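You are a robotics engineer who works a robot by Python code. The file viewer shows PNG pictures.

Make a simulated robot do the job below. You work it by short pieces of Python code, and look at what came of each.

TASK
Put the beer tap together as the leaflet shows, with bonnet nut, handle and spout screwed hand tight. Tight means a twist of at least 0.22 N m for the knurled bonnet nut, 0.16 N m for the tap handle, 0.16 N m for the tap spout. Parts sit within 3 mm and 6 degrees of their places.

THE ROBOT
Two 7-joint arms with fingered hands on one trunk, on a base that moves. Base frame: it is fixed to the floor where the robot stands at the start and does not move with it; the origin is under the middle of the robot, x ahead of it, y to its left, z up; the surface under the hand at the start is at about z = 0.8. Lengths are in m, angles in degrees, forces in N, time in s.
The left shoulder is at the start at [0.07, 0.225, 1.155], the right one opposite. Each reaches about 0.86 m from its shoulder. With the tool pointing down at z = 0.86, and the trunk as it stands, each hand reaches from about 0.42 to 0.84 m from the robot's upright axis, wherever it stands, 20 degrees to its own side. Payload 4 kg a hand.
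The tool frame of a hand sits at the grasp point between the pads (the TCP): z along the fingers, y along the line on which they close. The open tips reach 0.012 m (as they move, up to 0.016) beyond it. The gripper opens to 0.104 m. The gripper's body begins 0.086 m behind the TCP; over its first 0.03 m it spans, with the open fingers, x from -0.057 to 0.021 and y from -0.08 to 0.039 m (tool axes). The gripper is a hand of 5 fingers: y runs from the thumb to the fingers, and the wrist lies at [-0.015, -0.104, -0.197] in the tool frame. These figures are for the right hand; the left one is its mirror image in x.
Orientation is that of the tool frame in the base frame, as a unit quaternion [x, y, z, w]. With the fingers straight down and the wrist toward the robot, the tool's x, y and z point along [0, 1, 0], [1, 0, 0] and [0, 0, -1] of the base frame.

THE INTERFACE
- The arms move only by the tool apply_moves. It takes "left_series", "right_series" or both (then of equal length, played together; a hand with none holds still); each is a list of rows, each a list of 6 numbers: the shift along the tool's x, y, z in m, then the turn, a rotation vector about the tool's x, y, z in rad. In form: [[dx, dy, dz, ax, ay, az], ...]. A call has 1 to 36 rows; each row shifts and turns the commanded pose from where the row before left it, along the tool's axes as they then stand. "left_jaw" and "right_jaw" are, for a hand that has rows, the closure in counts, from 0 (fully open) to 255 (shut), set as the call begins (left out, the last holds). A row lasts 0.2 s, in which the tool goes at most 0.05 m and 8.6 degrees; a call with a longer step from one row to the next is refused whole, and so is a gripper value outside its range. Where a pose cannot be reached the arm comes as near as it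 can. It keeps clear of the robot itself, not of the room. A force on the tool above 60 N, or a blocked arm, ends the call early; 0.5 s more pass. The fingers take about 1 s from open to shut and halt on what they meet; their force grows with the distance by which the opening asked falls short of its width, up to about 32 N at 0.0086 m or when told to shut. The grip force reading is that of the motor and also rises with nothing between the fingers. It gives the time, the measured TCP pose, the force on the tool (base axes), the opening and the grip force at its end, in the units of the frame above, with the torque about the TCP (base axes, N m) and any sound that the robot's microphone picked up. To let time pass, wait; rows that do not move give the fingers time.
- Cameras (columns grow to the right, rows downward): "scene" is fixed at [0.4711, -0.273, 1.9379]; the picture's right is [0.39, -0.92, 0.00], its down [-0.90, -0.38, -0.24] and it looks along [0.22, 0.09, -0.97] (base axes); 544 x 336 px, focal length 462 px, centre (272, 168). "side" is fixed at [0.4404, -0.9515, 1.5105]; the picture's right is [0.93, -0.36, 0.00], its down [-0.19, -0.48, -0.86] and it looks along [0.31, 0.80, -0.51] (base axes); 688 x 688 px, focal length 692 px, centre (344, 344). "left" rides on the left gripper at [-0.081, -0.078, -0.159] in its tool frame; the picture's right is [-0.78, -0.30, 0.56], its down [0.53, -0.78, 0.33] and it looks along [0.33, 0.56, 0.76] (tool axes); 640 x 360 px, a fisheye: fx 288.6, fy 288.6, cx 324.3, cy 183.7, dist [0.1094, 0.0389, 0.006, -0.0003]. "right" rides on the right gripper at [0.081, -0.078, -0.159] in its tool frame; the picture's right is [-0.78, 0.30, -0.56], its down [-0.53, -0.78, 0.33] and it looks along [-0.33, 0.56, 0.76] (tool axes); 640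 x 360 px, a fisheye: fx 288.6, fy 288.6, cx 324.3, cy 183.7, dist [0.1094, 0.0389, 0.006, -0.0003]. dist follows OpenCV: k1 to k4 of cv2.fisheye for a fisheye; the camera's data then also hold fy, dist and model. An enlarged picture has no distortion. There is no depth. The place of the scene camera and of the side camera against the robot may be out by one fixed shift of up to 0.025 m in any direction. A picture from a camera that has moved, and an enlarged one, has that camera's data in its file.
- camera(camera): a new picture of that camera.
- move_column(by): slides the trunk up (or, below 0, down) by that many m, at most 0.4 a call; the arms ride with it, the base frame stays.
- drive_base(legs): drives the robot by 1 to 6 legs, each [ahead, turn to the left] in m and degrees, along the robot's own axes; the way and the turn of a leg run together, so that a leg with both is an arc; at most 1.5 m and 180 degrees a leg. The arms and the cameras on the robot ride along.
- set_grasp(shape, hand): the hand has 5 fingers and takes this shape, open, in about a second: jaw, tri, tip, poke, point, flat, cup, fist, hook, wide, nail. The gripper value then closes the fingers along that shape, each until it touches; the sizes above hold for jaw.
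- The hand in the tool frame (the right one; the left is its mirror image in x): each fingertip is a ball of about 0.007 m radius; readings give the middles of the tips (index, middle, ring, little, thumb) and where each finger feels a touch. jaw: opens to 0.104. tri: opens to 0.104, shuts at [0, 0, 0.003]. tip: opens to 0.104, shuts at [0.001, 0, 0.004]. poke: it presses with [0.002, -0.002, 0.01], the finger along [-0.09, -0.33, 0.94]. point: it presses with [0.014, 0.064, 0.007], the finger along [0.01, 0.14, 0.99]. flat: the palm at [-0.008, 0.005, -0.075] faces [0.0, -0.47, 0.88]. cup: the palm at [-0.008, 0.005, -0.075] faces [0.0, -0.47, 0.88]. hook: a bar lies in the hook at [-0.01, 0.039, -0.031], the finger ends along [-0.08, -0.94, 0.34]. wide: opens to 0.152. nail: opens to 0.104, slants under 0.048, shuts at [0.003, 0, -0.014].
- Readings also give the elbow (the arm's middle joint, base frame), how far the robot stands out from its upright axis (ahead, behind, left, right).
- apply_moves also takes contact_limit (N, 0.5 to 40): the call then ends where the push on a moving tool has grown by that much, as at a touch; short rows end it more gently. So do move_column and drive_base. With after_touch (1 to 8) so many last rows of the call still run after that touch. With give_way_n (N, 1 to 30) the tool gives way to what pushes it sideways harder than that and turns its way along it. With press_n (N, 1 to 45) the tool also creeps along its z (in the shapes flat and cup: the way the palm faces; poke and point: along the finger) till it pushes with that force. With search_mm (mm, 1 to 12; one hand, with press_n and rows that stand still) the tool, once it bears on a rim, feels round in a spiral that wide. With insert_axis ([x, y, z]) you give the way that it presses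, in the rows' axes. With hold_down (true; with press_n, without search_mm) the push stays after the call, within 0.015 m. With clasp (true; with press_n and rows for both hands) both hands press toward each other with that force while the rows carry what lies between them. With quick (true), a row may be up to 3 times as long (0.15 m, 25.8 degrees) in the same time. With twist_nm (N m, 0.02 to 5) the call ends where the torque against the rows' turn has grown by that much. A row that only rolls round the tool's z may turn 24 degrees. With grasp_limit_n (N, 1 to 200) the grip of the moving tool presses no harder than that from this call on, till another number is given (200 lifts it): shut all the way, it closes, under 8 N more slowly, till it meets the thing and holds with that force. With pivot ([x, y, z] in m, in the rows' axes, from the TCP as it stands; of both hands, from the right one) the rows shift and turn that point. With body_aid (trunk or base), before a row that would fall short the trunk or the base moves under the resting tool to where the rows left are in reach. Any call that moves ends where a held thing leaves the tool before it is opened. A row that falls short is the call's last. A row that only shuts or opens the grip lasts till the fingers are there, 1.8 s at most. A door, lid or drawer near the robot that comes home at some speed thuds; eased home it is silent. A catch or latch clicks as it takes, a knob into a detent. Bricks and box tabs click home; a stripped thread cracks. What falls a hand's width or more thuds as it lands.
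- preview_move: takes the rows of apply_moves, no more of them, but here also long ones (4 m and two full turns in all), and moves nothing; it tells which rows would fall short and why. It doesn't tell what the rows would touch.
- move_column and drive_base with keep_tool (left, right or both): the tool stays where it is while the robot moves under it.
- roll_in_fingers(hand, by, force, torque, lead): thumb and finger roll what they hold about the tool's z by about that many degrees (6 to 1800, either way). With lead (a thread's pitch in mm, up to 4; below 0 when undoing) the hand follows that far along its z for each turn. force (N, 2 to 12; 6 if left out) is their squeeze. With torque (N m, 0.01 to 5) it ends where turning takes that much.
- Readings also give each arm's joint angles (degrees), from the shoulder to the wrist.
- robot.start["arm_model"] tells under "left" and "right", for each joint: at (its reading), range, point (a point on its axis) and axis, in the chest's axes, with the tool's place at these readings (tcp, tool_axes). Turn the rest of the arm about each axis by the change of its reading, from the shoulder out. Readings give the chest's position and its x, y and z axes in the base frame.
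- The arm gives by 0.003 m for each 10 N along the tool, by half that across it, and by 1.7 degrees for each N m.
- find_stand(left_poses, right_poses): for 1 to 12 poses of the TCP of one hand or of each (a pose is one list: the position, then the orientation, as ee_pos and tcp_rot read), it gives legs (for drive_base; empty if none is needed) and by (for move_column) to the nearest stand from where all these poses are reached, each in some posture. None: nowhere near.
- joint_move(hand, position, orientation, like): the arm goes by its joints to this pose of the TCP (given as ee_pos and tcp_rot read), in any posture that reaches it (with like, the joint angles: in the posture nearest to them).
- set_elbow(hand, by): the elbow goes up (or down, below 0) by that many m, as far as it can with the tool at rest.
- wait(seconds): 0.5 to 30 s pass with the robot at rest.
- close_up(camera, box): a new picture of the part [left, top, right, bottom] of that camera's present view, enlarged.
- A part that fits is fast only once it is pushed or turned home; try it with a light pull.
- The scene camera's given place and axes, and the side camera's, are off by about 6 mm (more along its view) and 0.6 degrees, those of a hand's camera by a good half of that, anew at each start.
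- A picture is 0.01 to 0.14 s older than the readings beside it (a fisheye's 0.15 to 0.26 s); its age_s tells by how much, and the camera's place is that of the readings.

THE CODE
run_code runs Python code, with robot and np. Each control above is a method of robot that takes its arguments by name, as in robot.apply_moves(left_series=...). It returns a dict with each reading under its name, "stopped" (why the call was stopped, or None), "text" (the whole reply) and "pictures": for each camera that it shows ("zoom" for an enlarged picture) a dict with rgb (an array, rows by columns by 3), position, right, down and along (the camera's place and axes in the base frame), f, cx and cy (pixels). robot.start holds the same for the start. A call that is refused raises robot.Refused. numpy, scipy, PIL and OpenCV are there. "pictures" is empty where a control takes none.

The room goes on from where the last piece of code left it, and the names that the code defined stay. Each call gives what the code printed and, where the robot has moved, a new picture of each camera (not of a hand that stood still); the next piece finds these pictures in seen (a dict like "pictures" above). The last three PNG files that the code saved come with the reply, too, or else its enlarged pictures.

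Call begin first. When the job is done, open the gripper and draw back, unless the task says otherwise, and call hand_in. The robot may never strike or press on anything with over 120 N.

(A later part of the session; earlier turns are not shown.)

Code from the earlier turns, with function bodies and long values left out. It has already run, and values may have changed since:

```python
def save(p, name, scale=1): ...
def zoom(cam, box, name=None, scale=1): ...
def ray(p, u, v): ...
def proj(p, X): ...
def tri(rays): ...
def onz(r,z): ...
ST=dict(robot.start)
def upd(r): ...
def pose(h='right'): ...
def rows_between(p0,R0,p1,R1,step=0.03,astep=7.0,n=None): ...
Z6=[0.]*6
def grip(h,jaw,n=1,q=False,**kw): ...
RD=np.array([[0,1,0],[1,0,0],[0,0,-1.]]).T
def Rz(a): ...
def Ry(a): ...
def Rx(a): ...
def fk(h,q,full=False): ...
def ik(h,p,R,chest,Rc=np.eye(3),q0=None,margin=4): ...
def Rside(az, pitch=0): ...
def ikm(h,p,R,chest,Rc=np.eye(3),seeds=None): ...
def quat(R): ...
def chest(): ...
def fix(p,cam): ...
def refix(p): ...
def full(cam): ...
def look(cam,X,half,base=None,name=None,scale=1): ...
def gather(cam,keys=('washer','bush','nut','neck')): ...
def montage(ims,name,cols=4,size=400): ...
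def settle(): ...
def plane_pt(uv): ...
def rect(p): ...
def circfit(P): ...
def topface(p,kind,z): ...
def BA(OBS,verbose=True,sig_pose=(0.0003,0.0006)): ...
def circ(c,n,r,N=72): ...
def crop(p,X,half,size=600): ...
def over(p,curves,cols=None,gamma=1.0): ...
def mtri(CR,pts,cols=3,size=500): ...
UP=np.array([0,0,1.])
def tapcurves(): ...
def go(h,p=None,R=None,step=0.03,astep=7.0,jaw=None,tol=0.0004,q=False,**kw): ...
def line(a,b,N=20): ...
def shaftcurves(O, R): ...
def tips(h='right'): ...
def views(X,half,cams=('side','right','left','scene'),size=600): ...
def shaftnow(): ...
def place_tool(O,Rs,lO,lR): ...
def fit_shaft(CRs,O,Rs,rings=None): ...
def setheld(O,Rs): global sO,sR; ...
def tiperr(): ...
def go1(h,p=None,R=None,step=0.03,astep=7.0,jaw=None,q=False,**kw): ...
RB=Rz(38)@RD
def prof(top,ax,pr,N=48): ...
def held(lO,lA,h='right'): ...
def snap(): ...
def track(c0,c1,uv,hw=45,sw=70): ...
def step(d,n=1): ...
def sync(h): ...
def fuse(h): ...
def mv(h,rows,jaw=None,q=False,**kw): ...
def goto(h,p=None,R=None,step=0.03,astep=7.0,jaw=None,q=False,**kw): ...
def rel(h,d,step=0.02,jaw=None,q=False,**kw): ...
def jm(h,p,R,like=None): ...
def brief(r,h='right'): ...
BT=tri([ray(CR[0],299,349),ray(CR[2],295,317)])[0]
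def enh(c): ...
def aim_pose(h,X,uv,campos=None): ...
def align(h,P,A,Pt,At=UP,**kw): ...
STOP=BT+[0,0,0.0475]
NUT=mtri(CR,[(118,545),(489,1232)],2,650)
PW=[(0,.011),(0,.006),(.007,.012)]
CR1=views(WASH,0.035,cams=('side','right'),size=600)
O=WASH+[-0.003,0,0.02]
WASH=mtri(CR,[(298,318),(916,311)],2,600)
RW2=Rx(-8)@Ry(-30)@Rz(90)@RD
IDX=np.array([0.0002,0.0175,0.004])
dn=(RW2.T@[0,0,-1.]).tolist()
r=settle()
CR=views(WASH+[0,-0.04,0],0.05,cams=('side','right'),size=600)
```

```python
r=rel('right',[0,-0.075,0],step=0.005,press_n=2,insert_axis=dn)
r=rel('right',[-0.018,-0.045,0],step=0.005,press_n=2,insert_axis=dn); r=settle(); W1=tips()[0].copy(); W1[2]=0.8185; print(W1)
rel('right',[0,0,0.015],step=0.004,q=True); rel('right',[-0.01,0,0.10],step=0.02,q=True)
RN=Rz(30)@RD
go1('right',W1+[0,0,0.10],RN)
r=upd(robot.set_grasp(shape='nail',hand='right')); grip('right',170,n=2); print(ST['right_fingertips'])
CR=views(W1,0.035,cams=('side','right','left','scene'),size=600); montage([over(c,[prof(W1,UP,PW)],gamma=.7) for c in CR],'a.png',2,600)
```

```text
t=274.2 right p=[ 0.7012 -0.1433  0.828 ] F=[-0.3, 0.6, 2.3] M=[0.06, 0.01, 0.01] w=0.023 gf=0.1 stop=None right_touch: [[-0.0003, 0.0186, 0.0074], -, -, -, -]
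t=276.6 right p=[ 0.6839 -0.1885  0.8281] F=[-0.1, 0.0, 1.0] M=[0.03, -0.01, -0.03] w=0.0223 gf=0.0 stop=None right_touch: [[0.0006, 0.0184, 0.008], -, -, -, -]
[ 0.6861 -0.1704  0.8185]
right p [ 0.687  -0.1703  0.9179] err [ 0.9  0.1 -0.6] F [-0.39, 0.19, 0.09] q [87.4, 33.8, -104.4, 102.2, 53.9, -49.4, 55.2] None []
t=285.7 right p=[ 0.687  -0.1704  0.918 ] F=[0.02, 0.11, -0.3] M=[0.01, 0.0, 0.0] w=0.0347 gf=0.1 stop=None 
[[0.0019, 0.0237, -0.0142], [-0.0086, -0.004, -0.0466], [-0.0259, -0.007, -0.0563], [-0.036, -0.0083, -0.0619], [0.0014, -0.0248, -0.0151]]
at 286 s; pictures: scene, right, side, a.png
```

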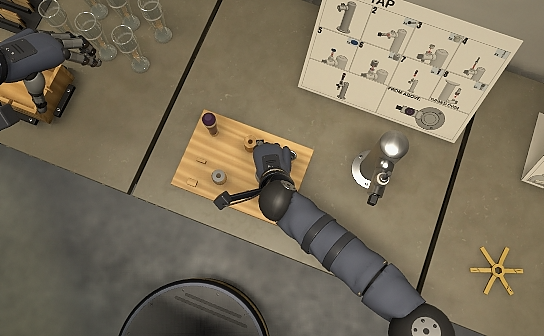

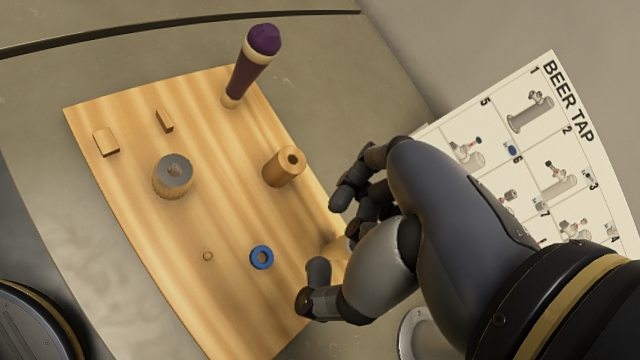

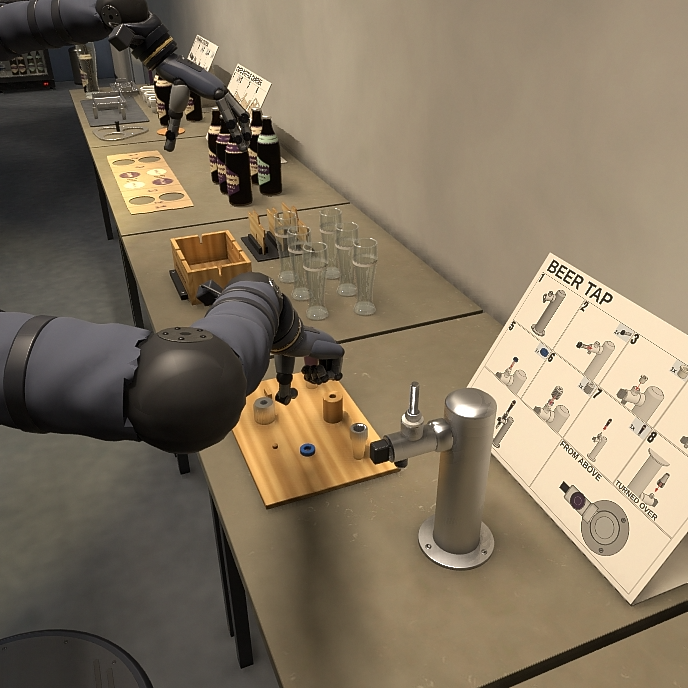

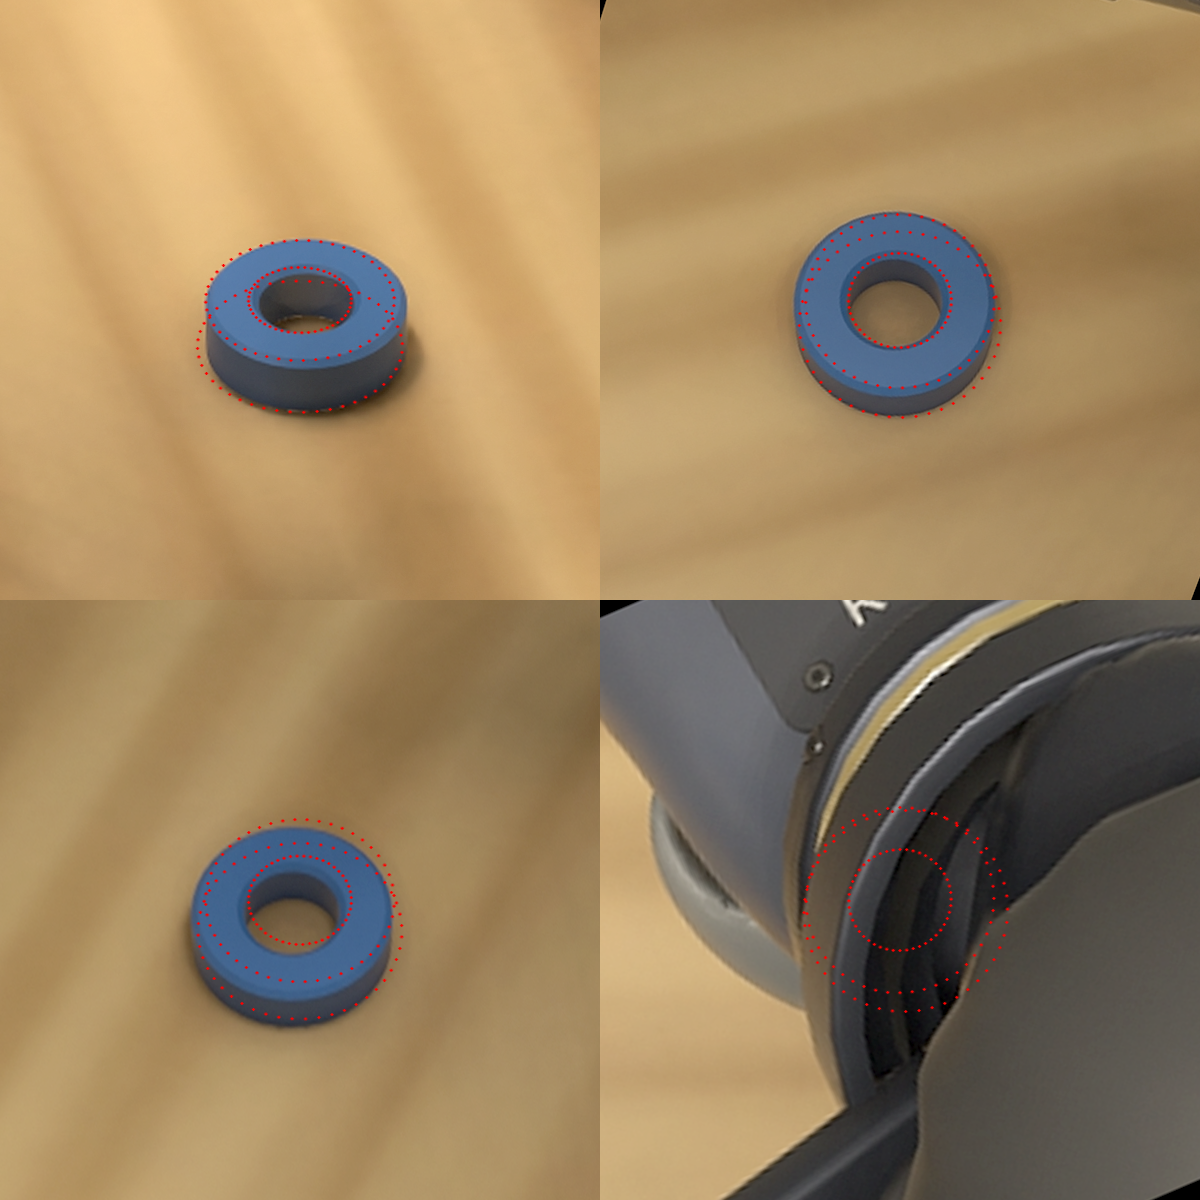

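```python
W1=mtri(CR,[(307,299),(894,300),(292,910)],2,600)
RN=Rz(40)@RD; NP=np.array([0.0023,-0.0005,-0.0146])
PG=W1-RN@NP
go1('right',PG+[0,0,0.04],RN,step=0.015,contact_limit=3)
go1('right',PG+[0,0,0.012],RN,step=0.006,contact_limit=2)
r=rel('right',[0,0,-0.016],step=0.001,contact_limit=2); r=settle(); brief(r); print(tips()[[0,4]]-W1)
CR=views(W1+[0.01,0,0.015],0.06,cams=('side','right','left'),size=600); montage([over(c,[prof(W1,UP,PW),tips()[[0,4]]],gamma=.7) for c in CR],'a.png',3,600)
```

```text
[ 0.6869 -0.1696  0.8175] [0.42 0.3  0.35]
right p [ 0.6885 -0.169   0.8425] err [-0.2  2.1 -0.4] F [-0.13, 0.17, 0.22] q [80.2, 31.6, -108.3, 93.5, 53.0, -36.5, 43.7] None []
right p [ 0.6886 -0.1712  0.8152] err [-0.1 -0.1  0.3] F [-0.28, 0.01, 0.01] q [77.4, 30.5, -109.4, 90.5, 50.0, -33.8, 44.8] None []
t=295.3 right p=[ 0.6892 -0.1712  0.8033] F=[-0.4, 0.1, 1.3] M=[0.06, -0.03, 0.02] w=0.0347 gf=0.1 stop=stopped in row 16 (right hand): the force on the tool changed by as much as was asked; the commanded pose now lies on the row's line, as far along as the tool got right_touch: [[0.0042, 0.021, -0.0062], -, -, -, -] | stopped in row 16 (right hand): the force on the tool changed by as much as was asked; the commanded pose now lies on the row's line, as far along as the tool got
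t=295.8 right p=[ 0.6892 -0.1712  0.8034] F=[0.18, -0.15, 1.41] M=[0.02, -0.06, 0.02] w=0.0347 gf=0.1 stop=None right_touch: [[0.0053, 0.0202, -0.0052], -, -, -, -]
[[ 0.0193  0.0151  0.0001]
 [-0.0175 -0.0164  0.001 ]]
at 296 s; pictures: scene, right, side, a.png
```

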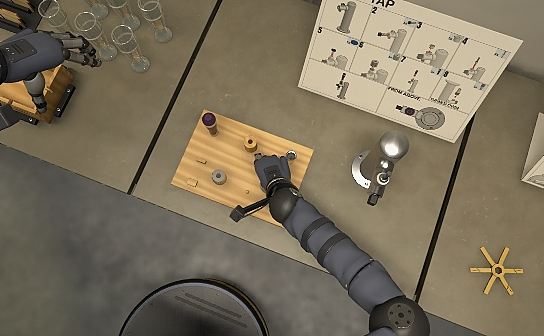

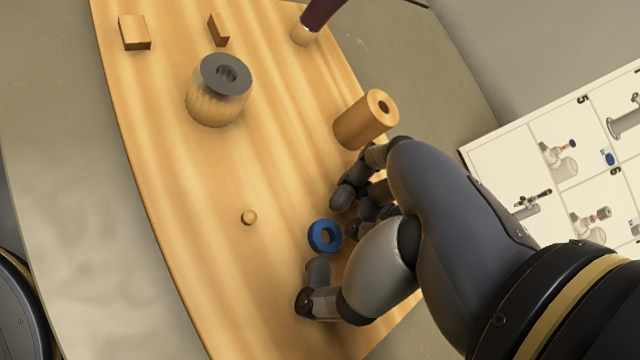

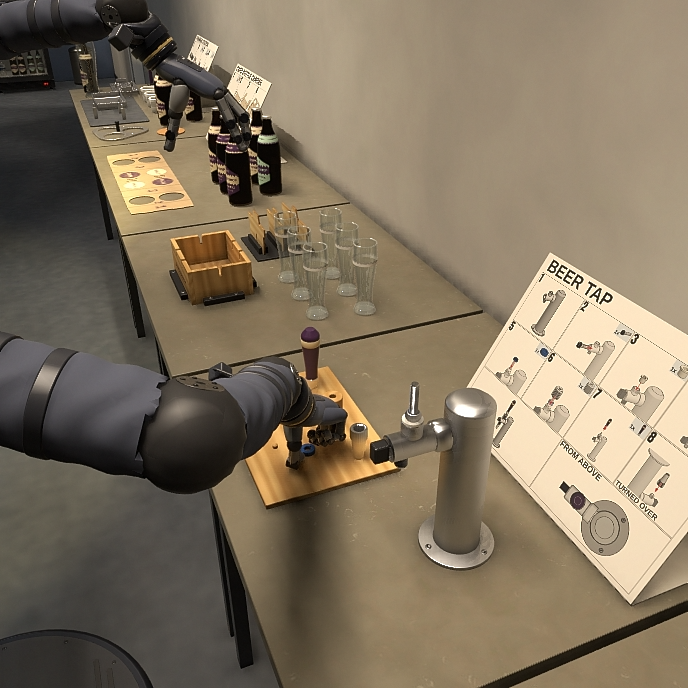

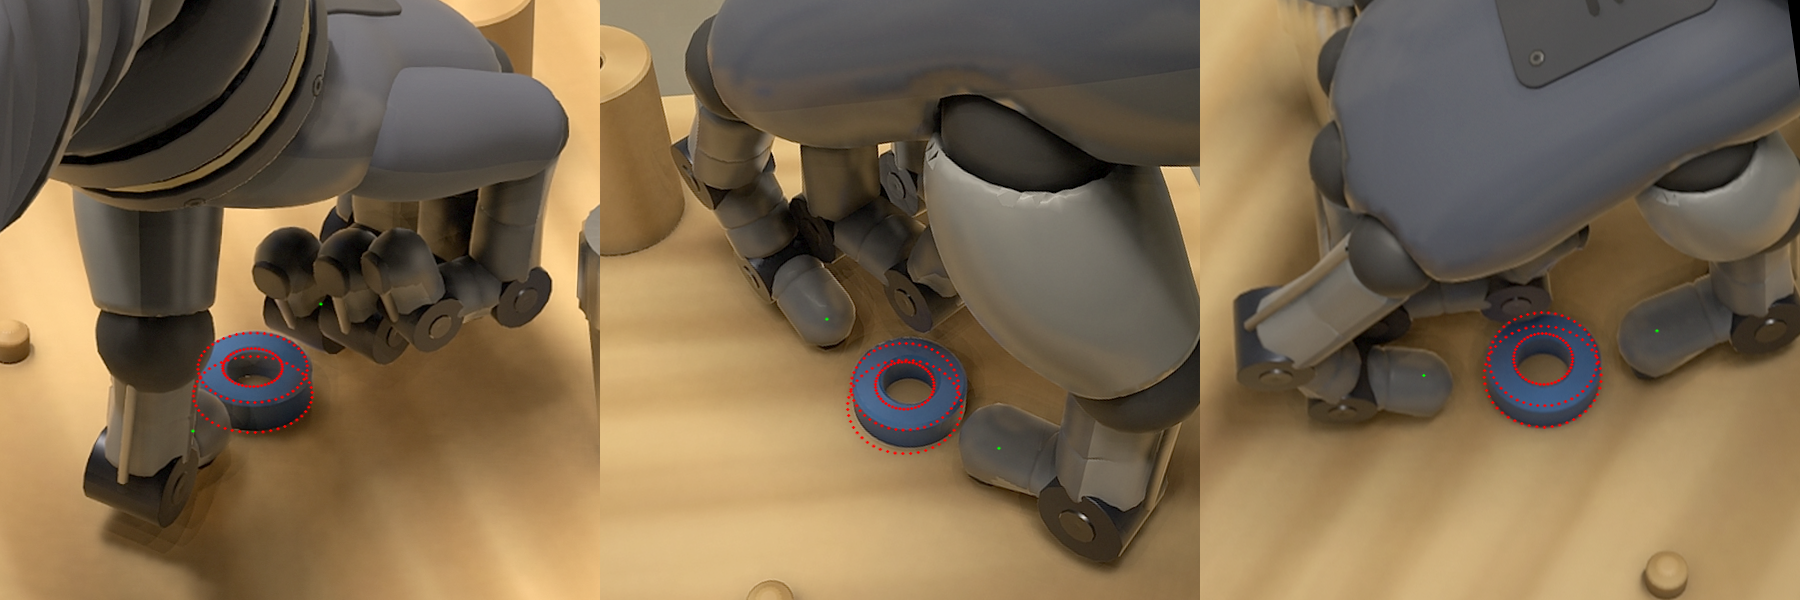

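```python
mv('right',[[0.0005,0,-0.001,0,0,0],[0.0005,0,0.001,0,0,0]],q=True)
r=mv('right',[Z6]*4,press_n=3)
r=mv('right',[Z6]*8,jaw=255,grasp_limit_n=5,press_n=3); print(ST['right_fingertips'])
CR1=views(W1,0.035,cams=('side','right','left'),size=550)
r=rel('right',[0,0,0.03],step=0.005); settle()
O=W1+[0,0,0.03]
CR=views(O,0.035,cams=('side','right','left'),size=550); montage([over(c,[prof(W1,UP,PW)],gamma=.7) for c in CR1]+[over(c,[prof(O,UP,PW)],gamma=.7) for c in CR],'a.png',3,550)
```

```text
t=297.9 right p=[ 0.6887 -0.1693  0.803 ] F=[0.54, 0.11, 2.28] M=[0.03, -0.02, 0.01] w=0.0348 gf=0.0 stop=None right_touch: [[0.005, 0.021, -0.0064], -, -, -, -]
t=300.5 right p=[ 0.6882 -0.1697  0.8029] F=[0.0, -0.56, 3.08] M=[0.03, 0.03, 0.01] w=0.0179 gf=5.4 stop=None right_touch: [[0.003, 0.0121, -0.0107], -, -, -, [0.0017, -0.0129, -0.0119]]
[[0.0027, 0.0155, -0.0139], [-0.0088, -0.0016, -0.0573], [-0.0247, -0.0059, -0.0648], [-0.0377, -0.0053, -0.0689], [0.0031, -0.0177, -0.0151]]
t=302.5 right p=[ 0.6865 -0.1707  0.8327] F=[0.5, 0.0, 0.6] M=[-0.01, 0.02, 0.0] w=0.0175 gf=4.6 stop=None right_touch: [[0.0031, 0.0108, -0.0125], -, -, -, [0.0018, -0.0114, -0.0126]]
at 303 s; pictures: scene, right, side, a.png
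```

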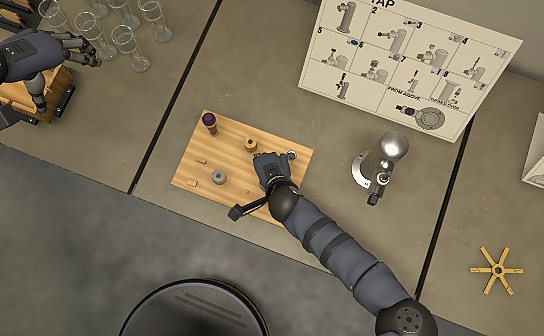

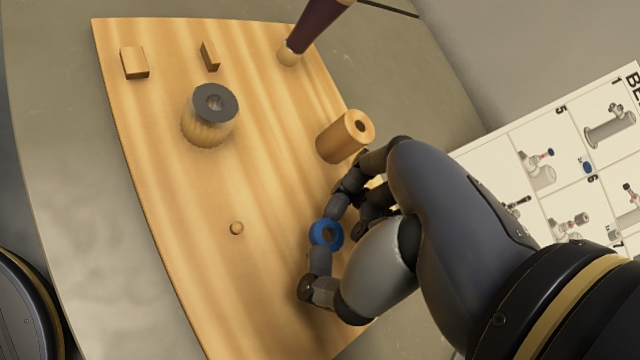

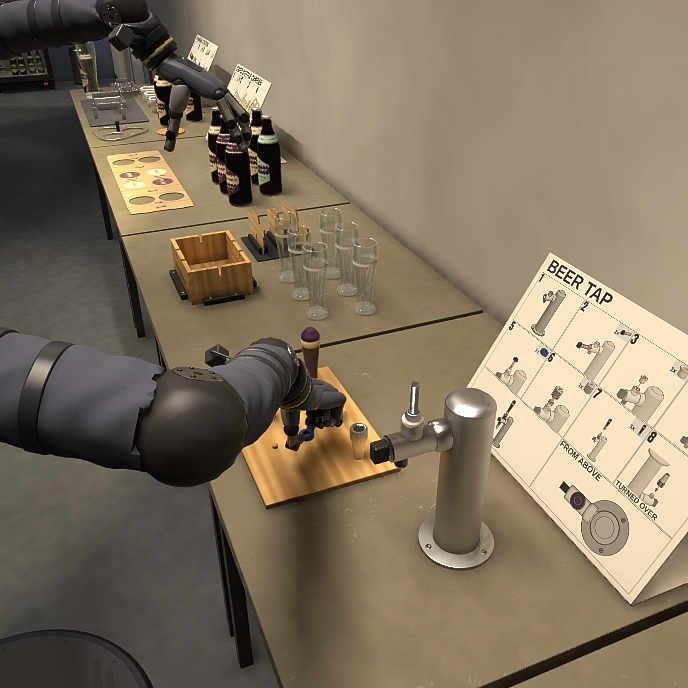

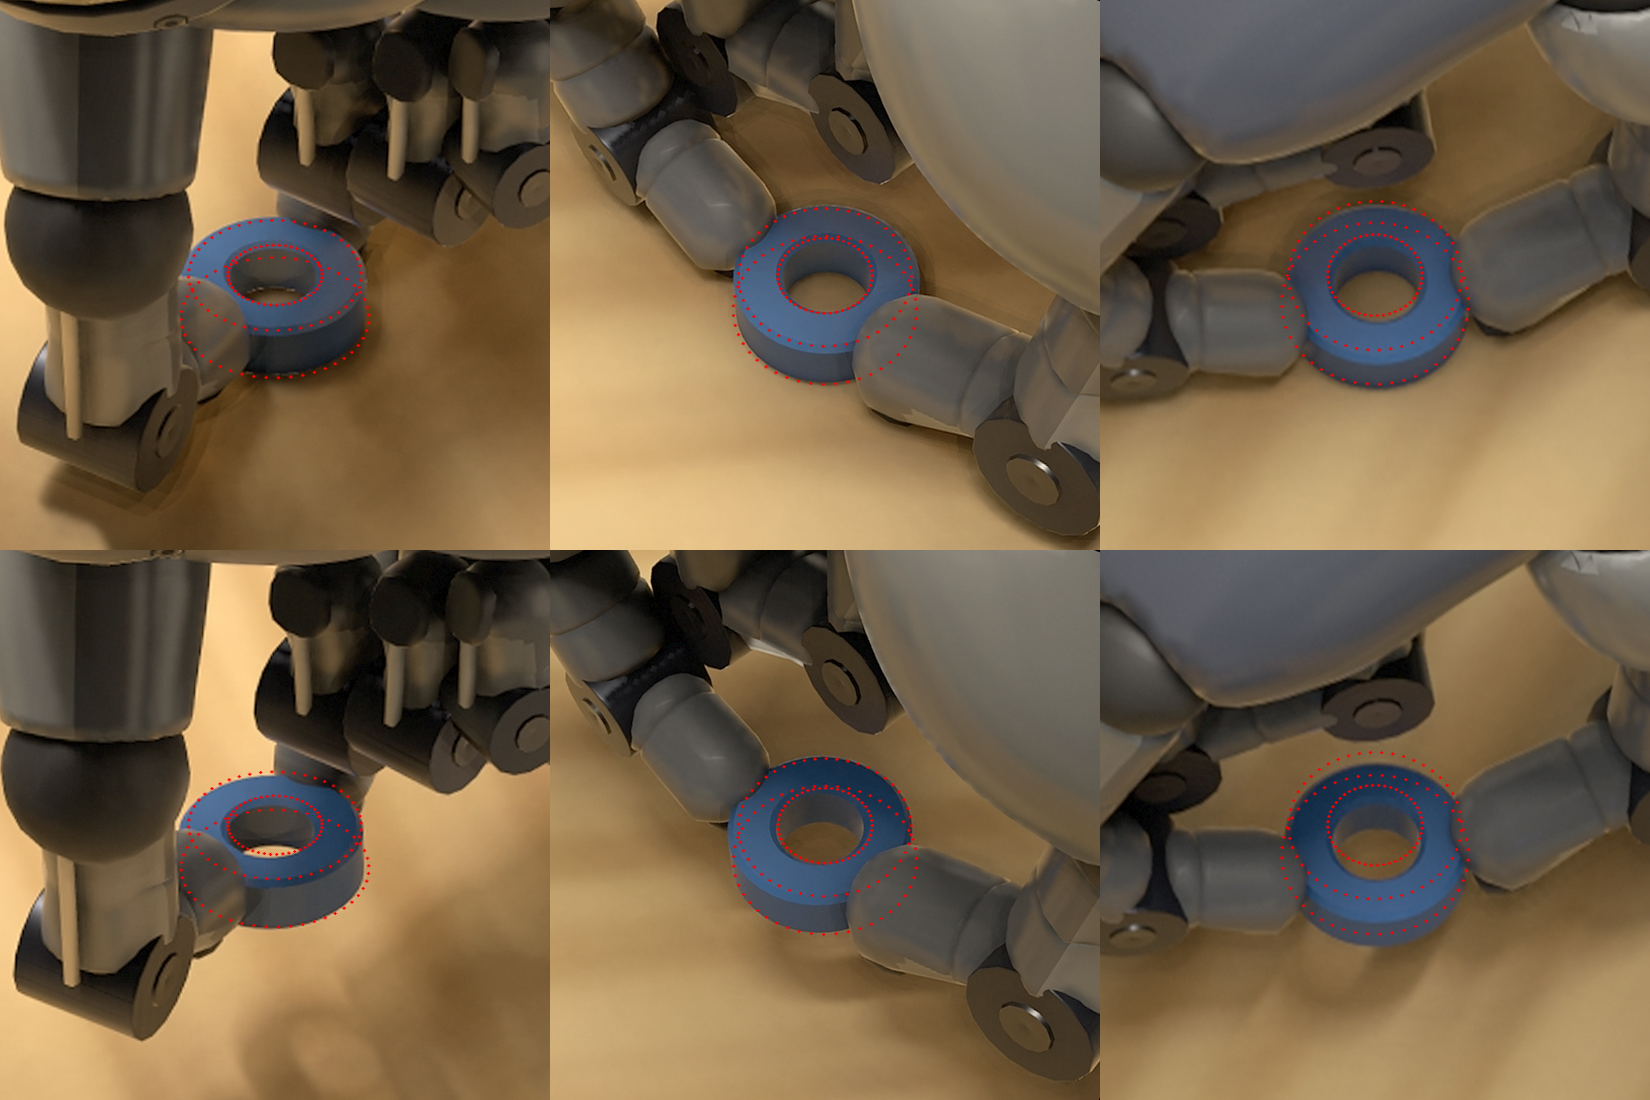

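```python
wO=np.array([0.0025,-0.0005,-0.0148])
rel('right',[0,0,0.10],step=0.015,q=True)
go1('right',(0.69,-0.28,1.11),RN,step=0.02)
go1('right',STOP+[0,0,0.035]-RN@wO,RN,step=0.02)
go1('right',STOP+[0,0,0.013]-RN@wO,RN,step=0.005,contact_limit=2)
O=STOP+[0,0,0.013]
CR=views(STOP+[0,0,0.005],0.03,cams=('side','right','scene'),size=600); montage([over(c,[prof(O,UP,PW),circ(STOP,UP,.004)],gamma=.7) for c in CR],'a.png',3,600)
```

```text
right p [ 0.6917 -0.2806  1.1089] err [ 1.7 -0.6 -1.1] F [0.01, -0.38, 0.01] q [107.5, 51.2, -96.8, 102.3, 93.7, -58.3, 14.2] None []
right p [ 0.7404 -0.4074  1.0923] err [-1.  -1.  -1.1] F [-0.1, -0.07, 0.42] q [101.4, 58.2, -93.3, 85.5, 103.4, -60.6, -13.0] None []
right p [ 0.7423 -0.4061  1.072 ] err [0.9 0.3 0.6] F [-0.15, -0.35, -0.1] q [98.9, 58.5, -93.6, 86.0, 102.4, -58.1, -13.2] None []
at 312 s; pictures: scene, right, side, a.png
```

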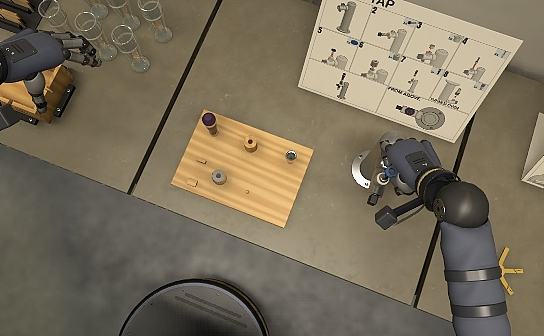

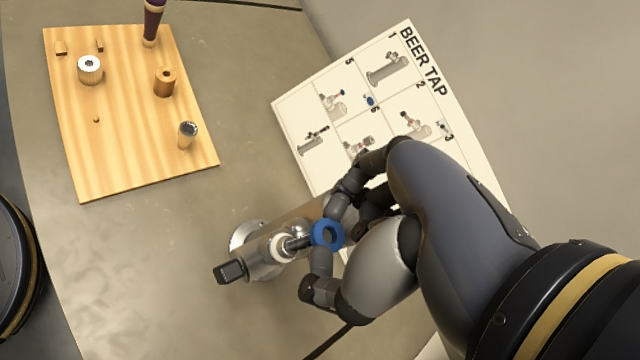

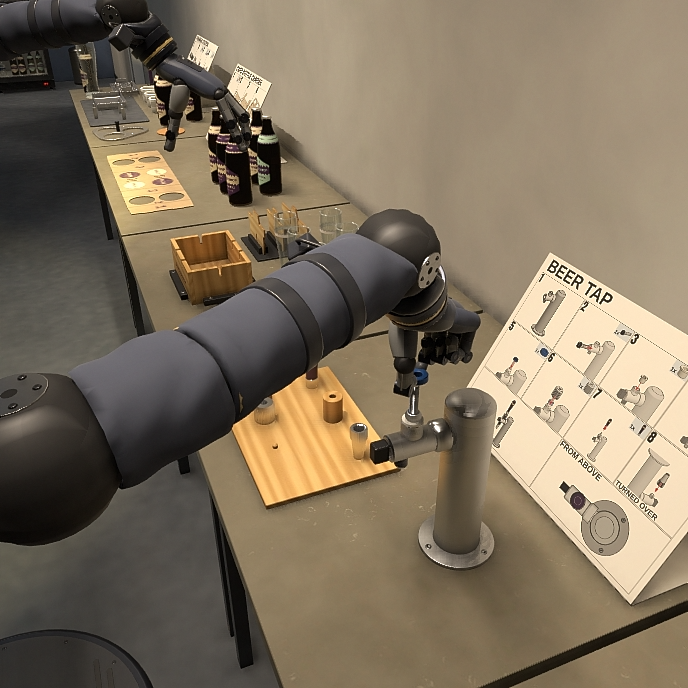

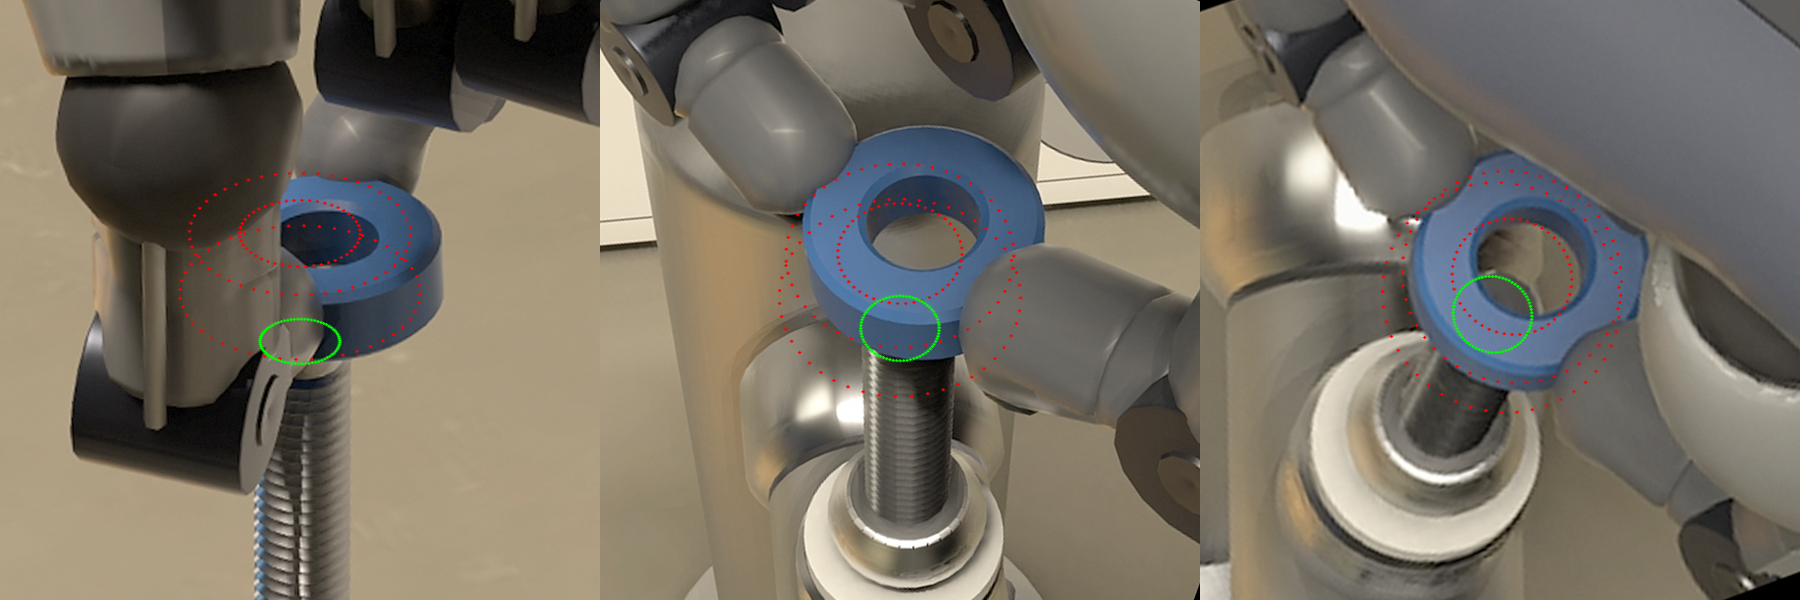

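```python
Wn=mtri(CR,[(324,236),(1531,259)],3,600); e=Wn-STOP; print(e*1000)
rel('right',[-e[0]+0.0003,-e[1]-0.0002,-(e[2]-0.0105)],step=0.002); settle()
O=STOP+[0,0,0.0105]
CR=views(STOP+[0,0,0.005],0.03,cams=('side','right','scene'),size=600); montage([over(c,[prof(O,UP,PW),circ(STOP,UP,.004)],gamma=.7) for c in CR],'a.png',3,600)
```

```text
[ 0.7412 -0.4067  1.0864] [0.07 0.07]
[ 1.7883 -1.8449 13.2142]
t=312.9 right p=[ 0.7402 -0.4047  1.069 ] F=[0.9, 1.0, 0.6] M=[-0.01, -0.06, -0.01] w=0.0173 gf=4.9 stop=None right_touch: [[0.0026, 0.0115, -0.013], -, -, -, [0.0002, -0.0115, -0.0127]]
at 313 s; pictures: scene, right, side, a.png
```

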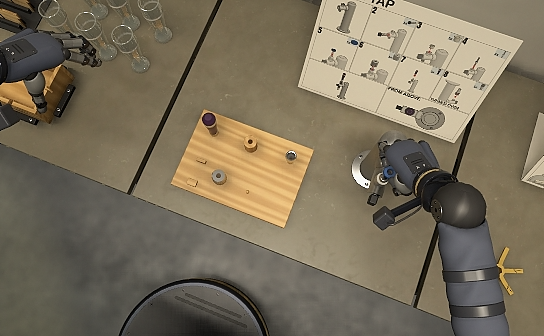

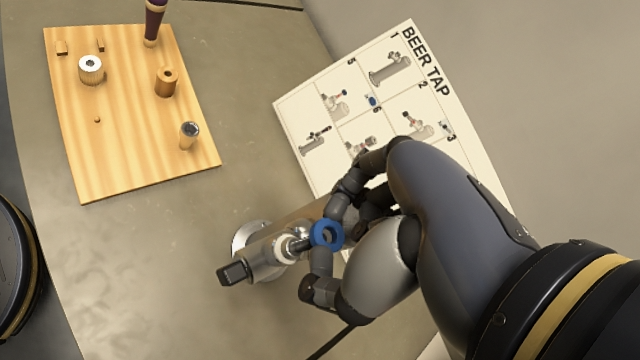

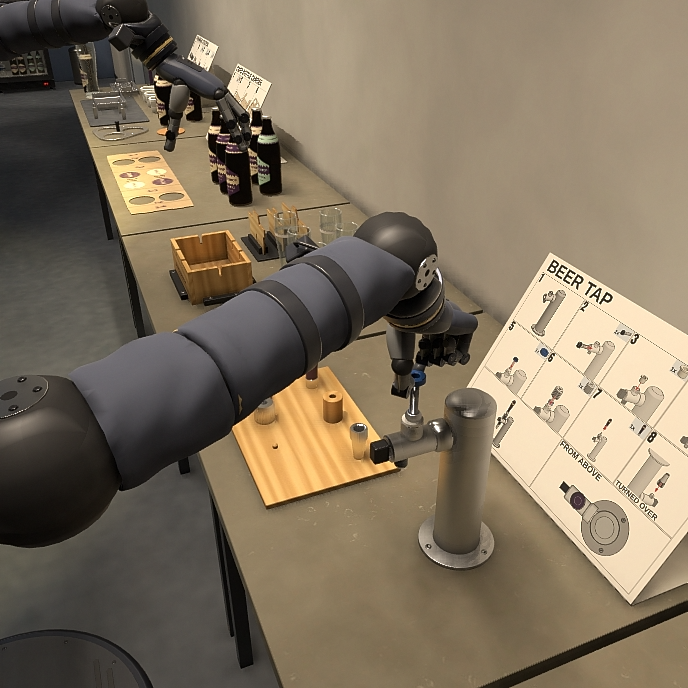

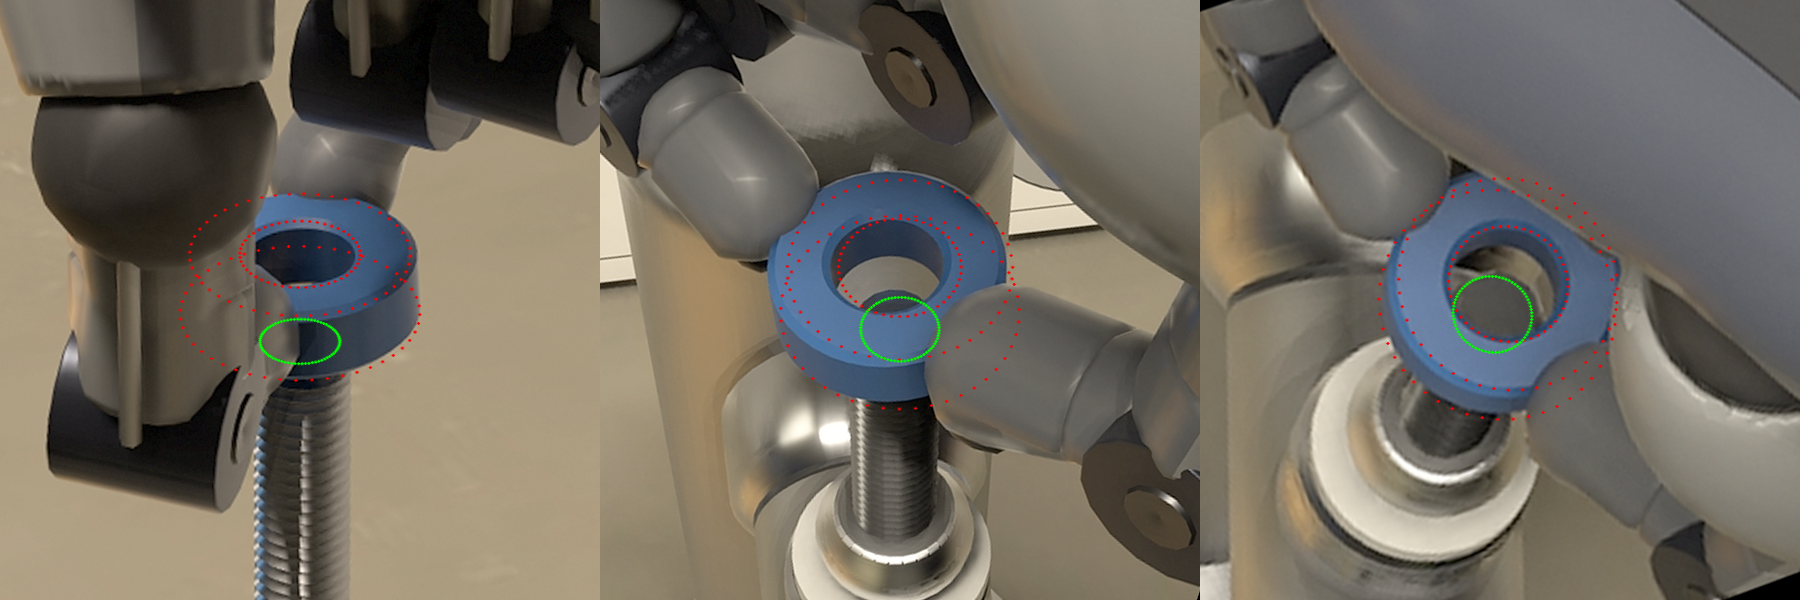

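```python
r=rel('right',[0,-0.0003,-0.012],step=0.001,contact_limit=2)
if not r['stopped']: r=rel('right',[0,0,-0.022],step=0.0015,contact_limit=2)
r=settle(); brief(r)
CR=views(STOP+[0,0,-0.015],0.04,cams=('side','right','scene'),size=600); montage([over(c,[],gamma=.7) for c in CR],'a.png',3,600)
```

```text
t=316.5 right p=[ 0.7405 -0.406   1.0562] F=[-0.3, -0.8, 0.8] M=[0.04, -0.03, -0.02] w=0.0176 gf=5.3 stop=None right_touch: [[0.0029, 0.0108, -0.0134], -, -, -, [0.0023, -0.0123, -0.0132]]
t=319.7 right p=[ 0.7404 -0.4032  1.034 ] F=[-0.1, -0.2, 0.7] M=[0.0, -0.04, -0.01] w=0.0176 gf=4.9 stop=None right_touch: [[0.0029, 0.0109, -0.0135], -, -, -, [0.0021, -0.0118, -0.0128]]
t=320.2 right p=[ 0.7404 -0.4031  1.0341] F=[-0.2, -0.34, 0.34] M=[0.01, 0.0, 0.0] w=0.0176 gf=5.2 stop=None right_touch: [[0.0035, 0.0113, -0.0138], -, -, -, [0.0026, -0.0118, -0.0136]]
at 320 s; pictures: scene, right, side, a.png
```

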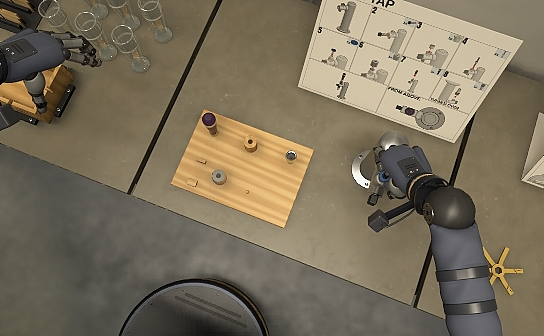

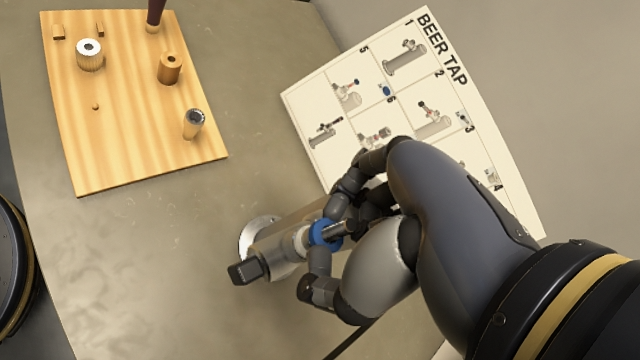

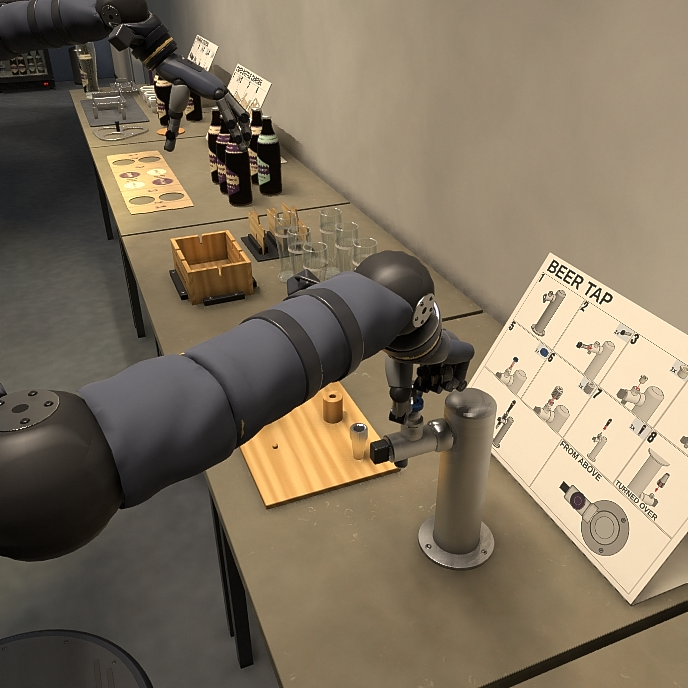

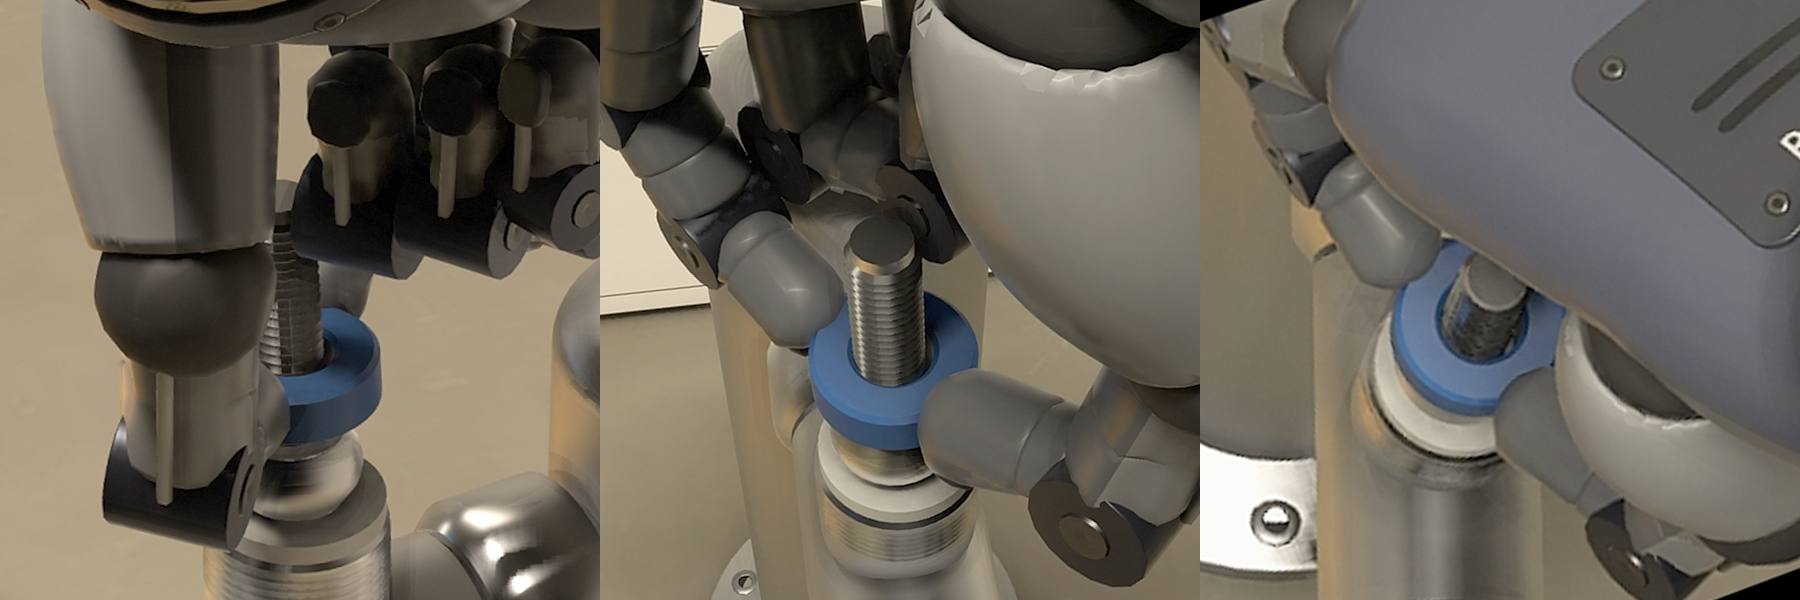

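```python
r=rel('right',[0,0,0.007],step=0.002)
r=grip('right',178,n=3)
r=rel('right',[0,0,0.06],step=0.006); settle()
CR=views(BT+[0,0,0.02],0.04,cams=('side','right','scene'),size=600); montage([over(c,[line(BT,BT+[0,0,.06],13),prof(BT+[0,0,.0148],UP,PW)],gamma=.8) for c in CR],'a.png',3,600)
```

```text
t=321.3 right p=[ 0.7409 -0.404   1.0402] F=[0.0, 0.3, -0.9] M=[0.02, -0.04, 0.01] w=0.0176 gf=4.8 stop=None right_touch: [[0.0029, 0.011, -0.0124], -, -, -, [0.0021, -0.0122, -0.0133]]
t=323.2 right p=[ 0.7411 -0.404   1.0402] F=[-0.09, 0.11, 0.03] M=[0.03, -0.02, -0.03] w=0.0318 gf=0.1 stop=None 
t=325.7 right p=[ 0.7409 -0.4057  1.1006] F=[0.0, -0.1, -1.0] M=[-0.03, 0.01, 0.0] w=0.0318 gf=0.0 stop=None
at 326 s; pictures: scene, right, side, a.png
```

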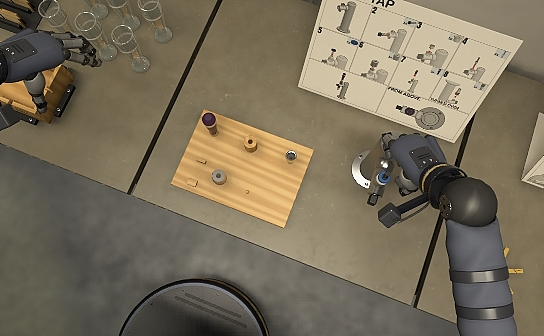

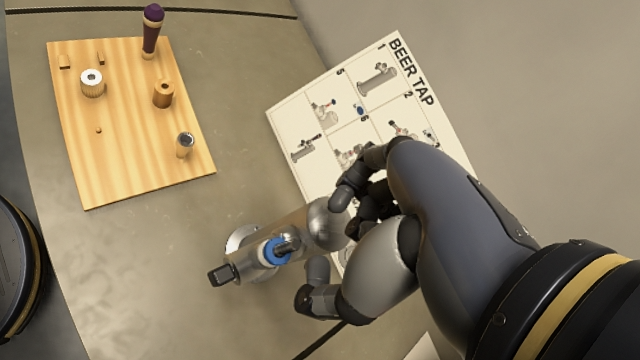

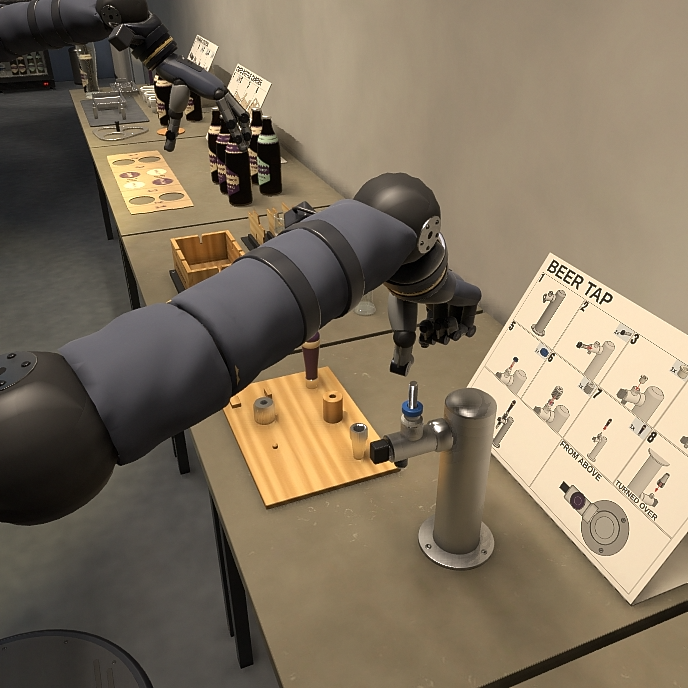

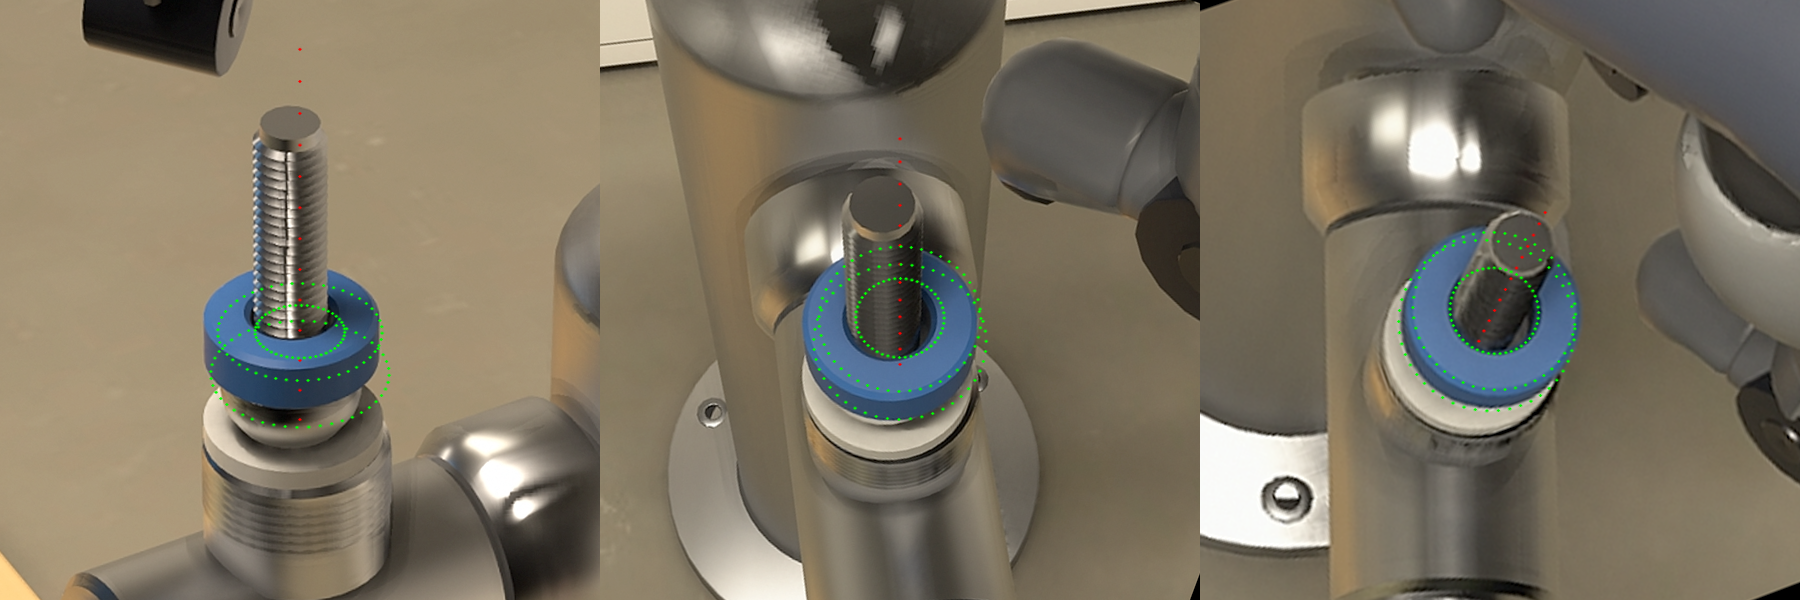

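```python
STOP=mtri(CR,[(290,124),(1520,243)],3,600); print((STOP-BT)*1000)
go1('right',(0.68,-0.26,1.10),RB)
go1('right',NUT+[0,0,0.12],RB)
r=upd(robot.set_grasp(shape='tri',hand='right')); grip('right',128,n=2); print(ST['right_fingertips'])
PN=[(0,.0152),(0,.0062),(.003,.018),(.0315,.018)]
CR=views(NUT,0.04,cams=('side','right','left'),size=600); montage([over(c,[prof(NUT,UP,PN)],gamma=.8) for c in CR],'a.png',3,600)
```

```text
[ 0.7388 -0.4034  1.0734] [0.13 0.13]
[-0.5674  1.4649 47.7004]
right p [ 0.6805 -0.2602  1.0988] err [ 0.5 -0.2 -1.2] F [-0.36, 0.14, 0.18] q [107.8, 49.6, -98.1, 105.9, 89.1, -57.5, 22.6] None []
right p [ 0.649  -0.064   0.9633] err [ 0.3  1.3 -0.3] F [0.0, 0.2, 0.11] q [93.9, 20.0, -103.4, 101.9, 59.6, -53.8, 58.1] None []
t=333.9 right p=[ 0.649  -0.0639  0.9631] F=[-0.02, -0.02, 0.12] M=[-0.03, -0.03, -0.02] w=0.0511 gf=0.0 stop=None 
[[0.009, 0.0324, 0.0041], [-0.0091, 0.0326, 0.0036], [-0.0251, -0.0071, -0.0561], [-0.0359, -0.0078, -0.0618], [-0.0001, -0.033, 0.003]]
at 334 s; pictures: scene, right, side, a.png
```

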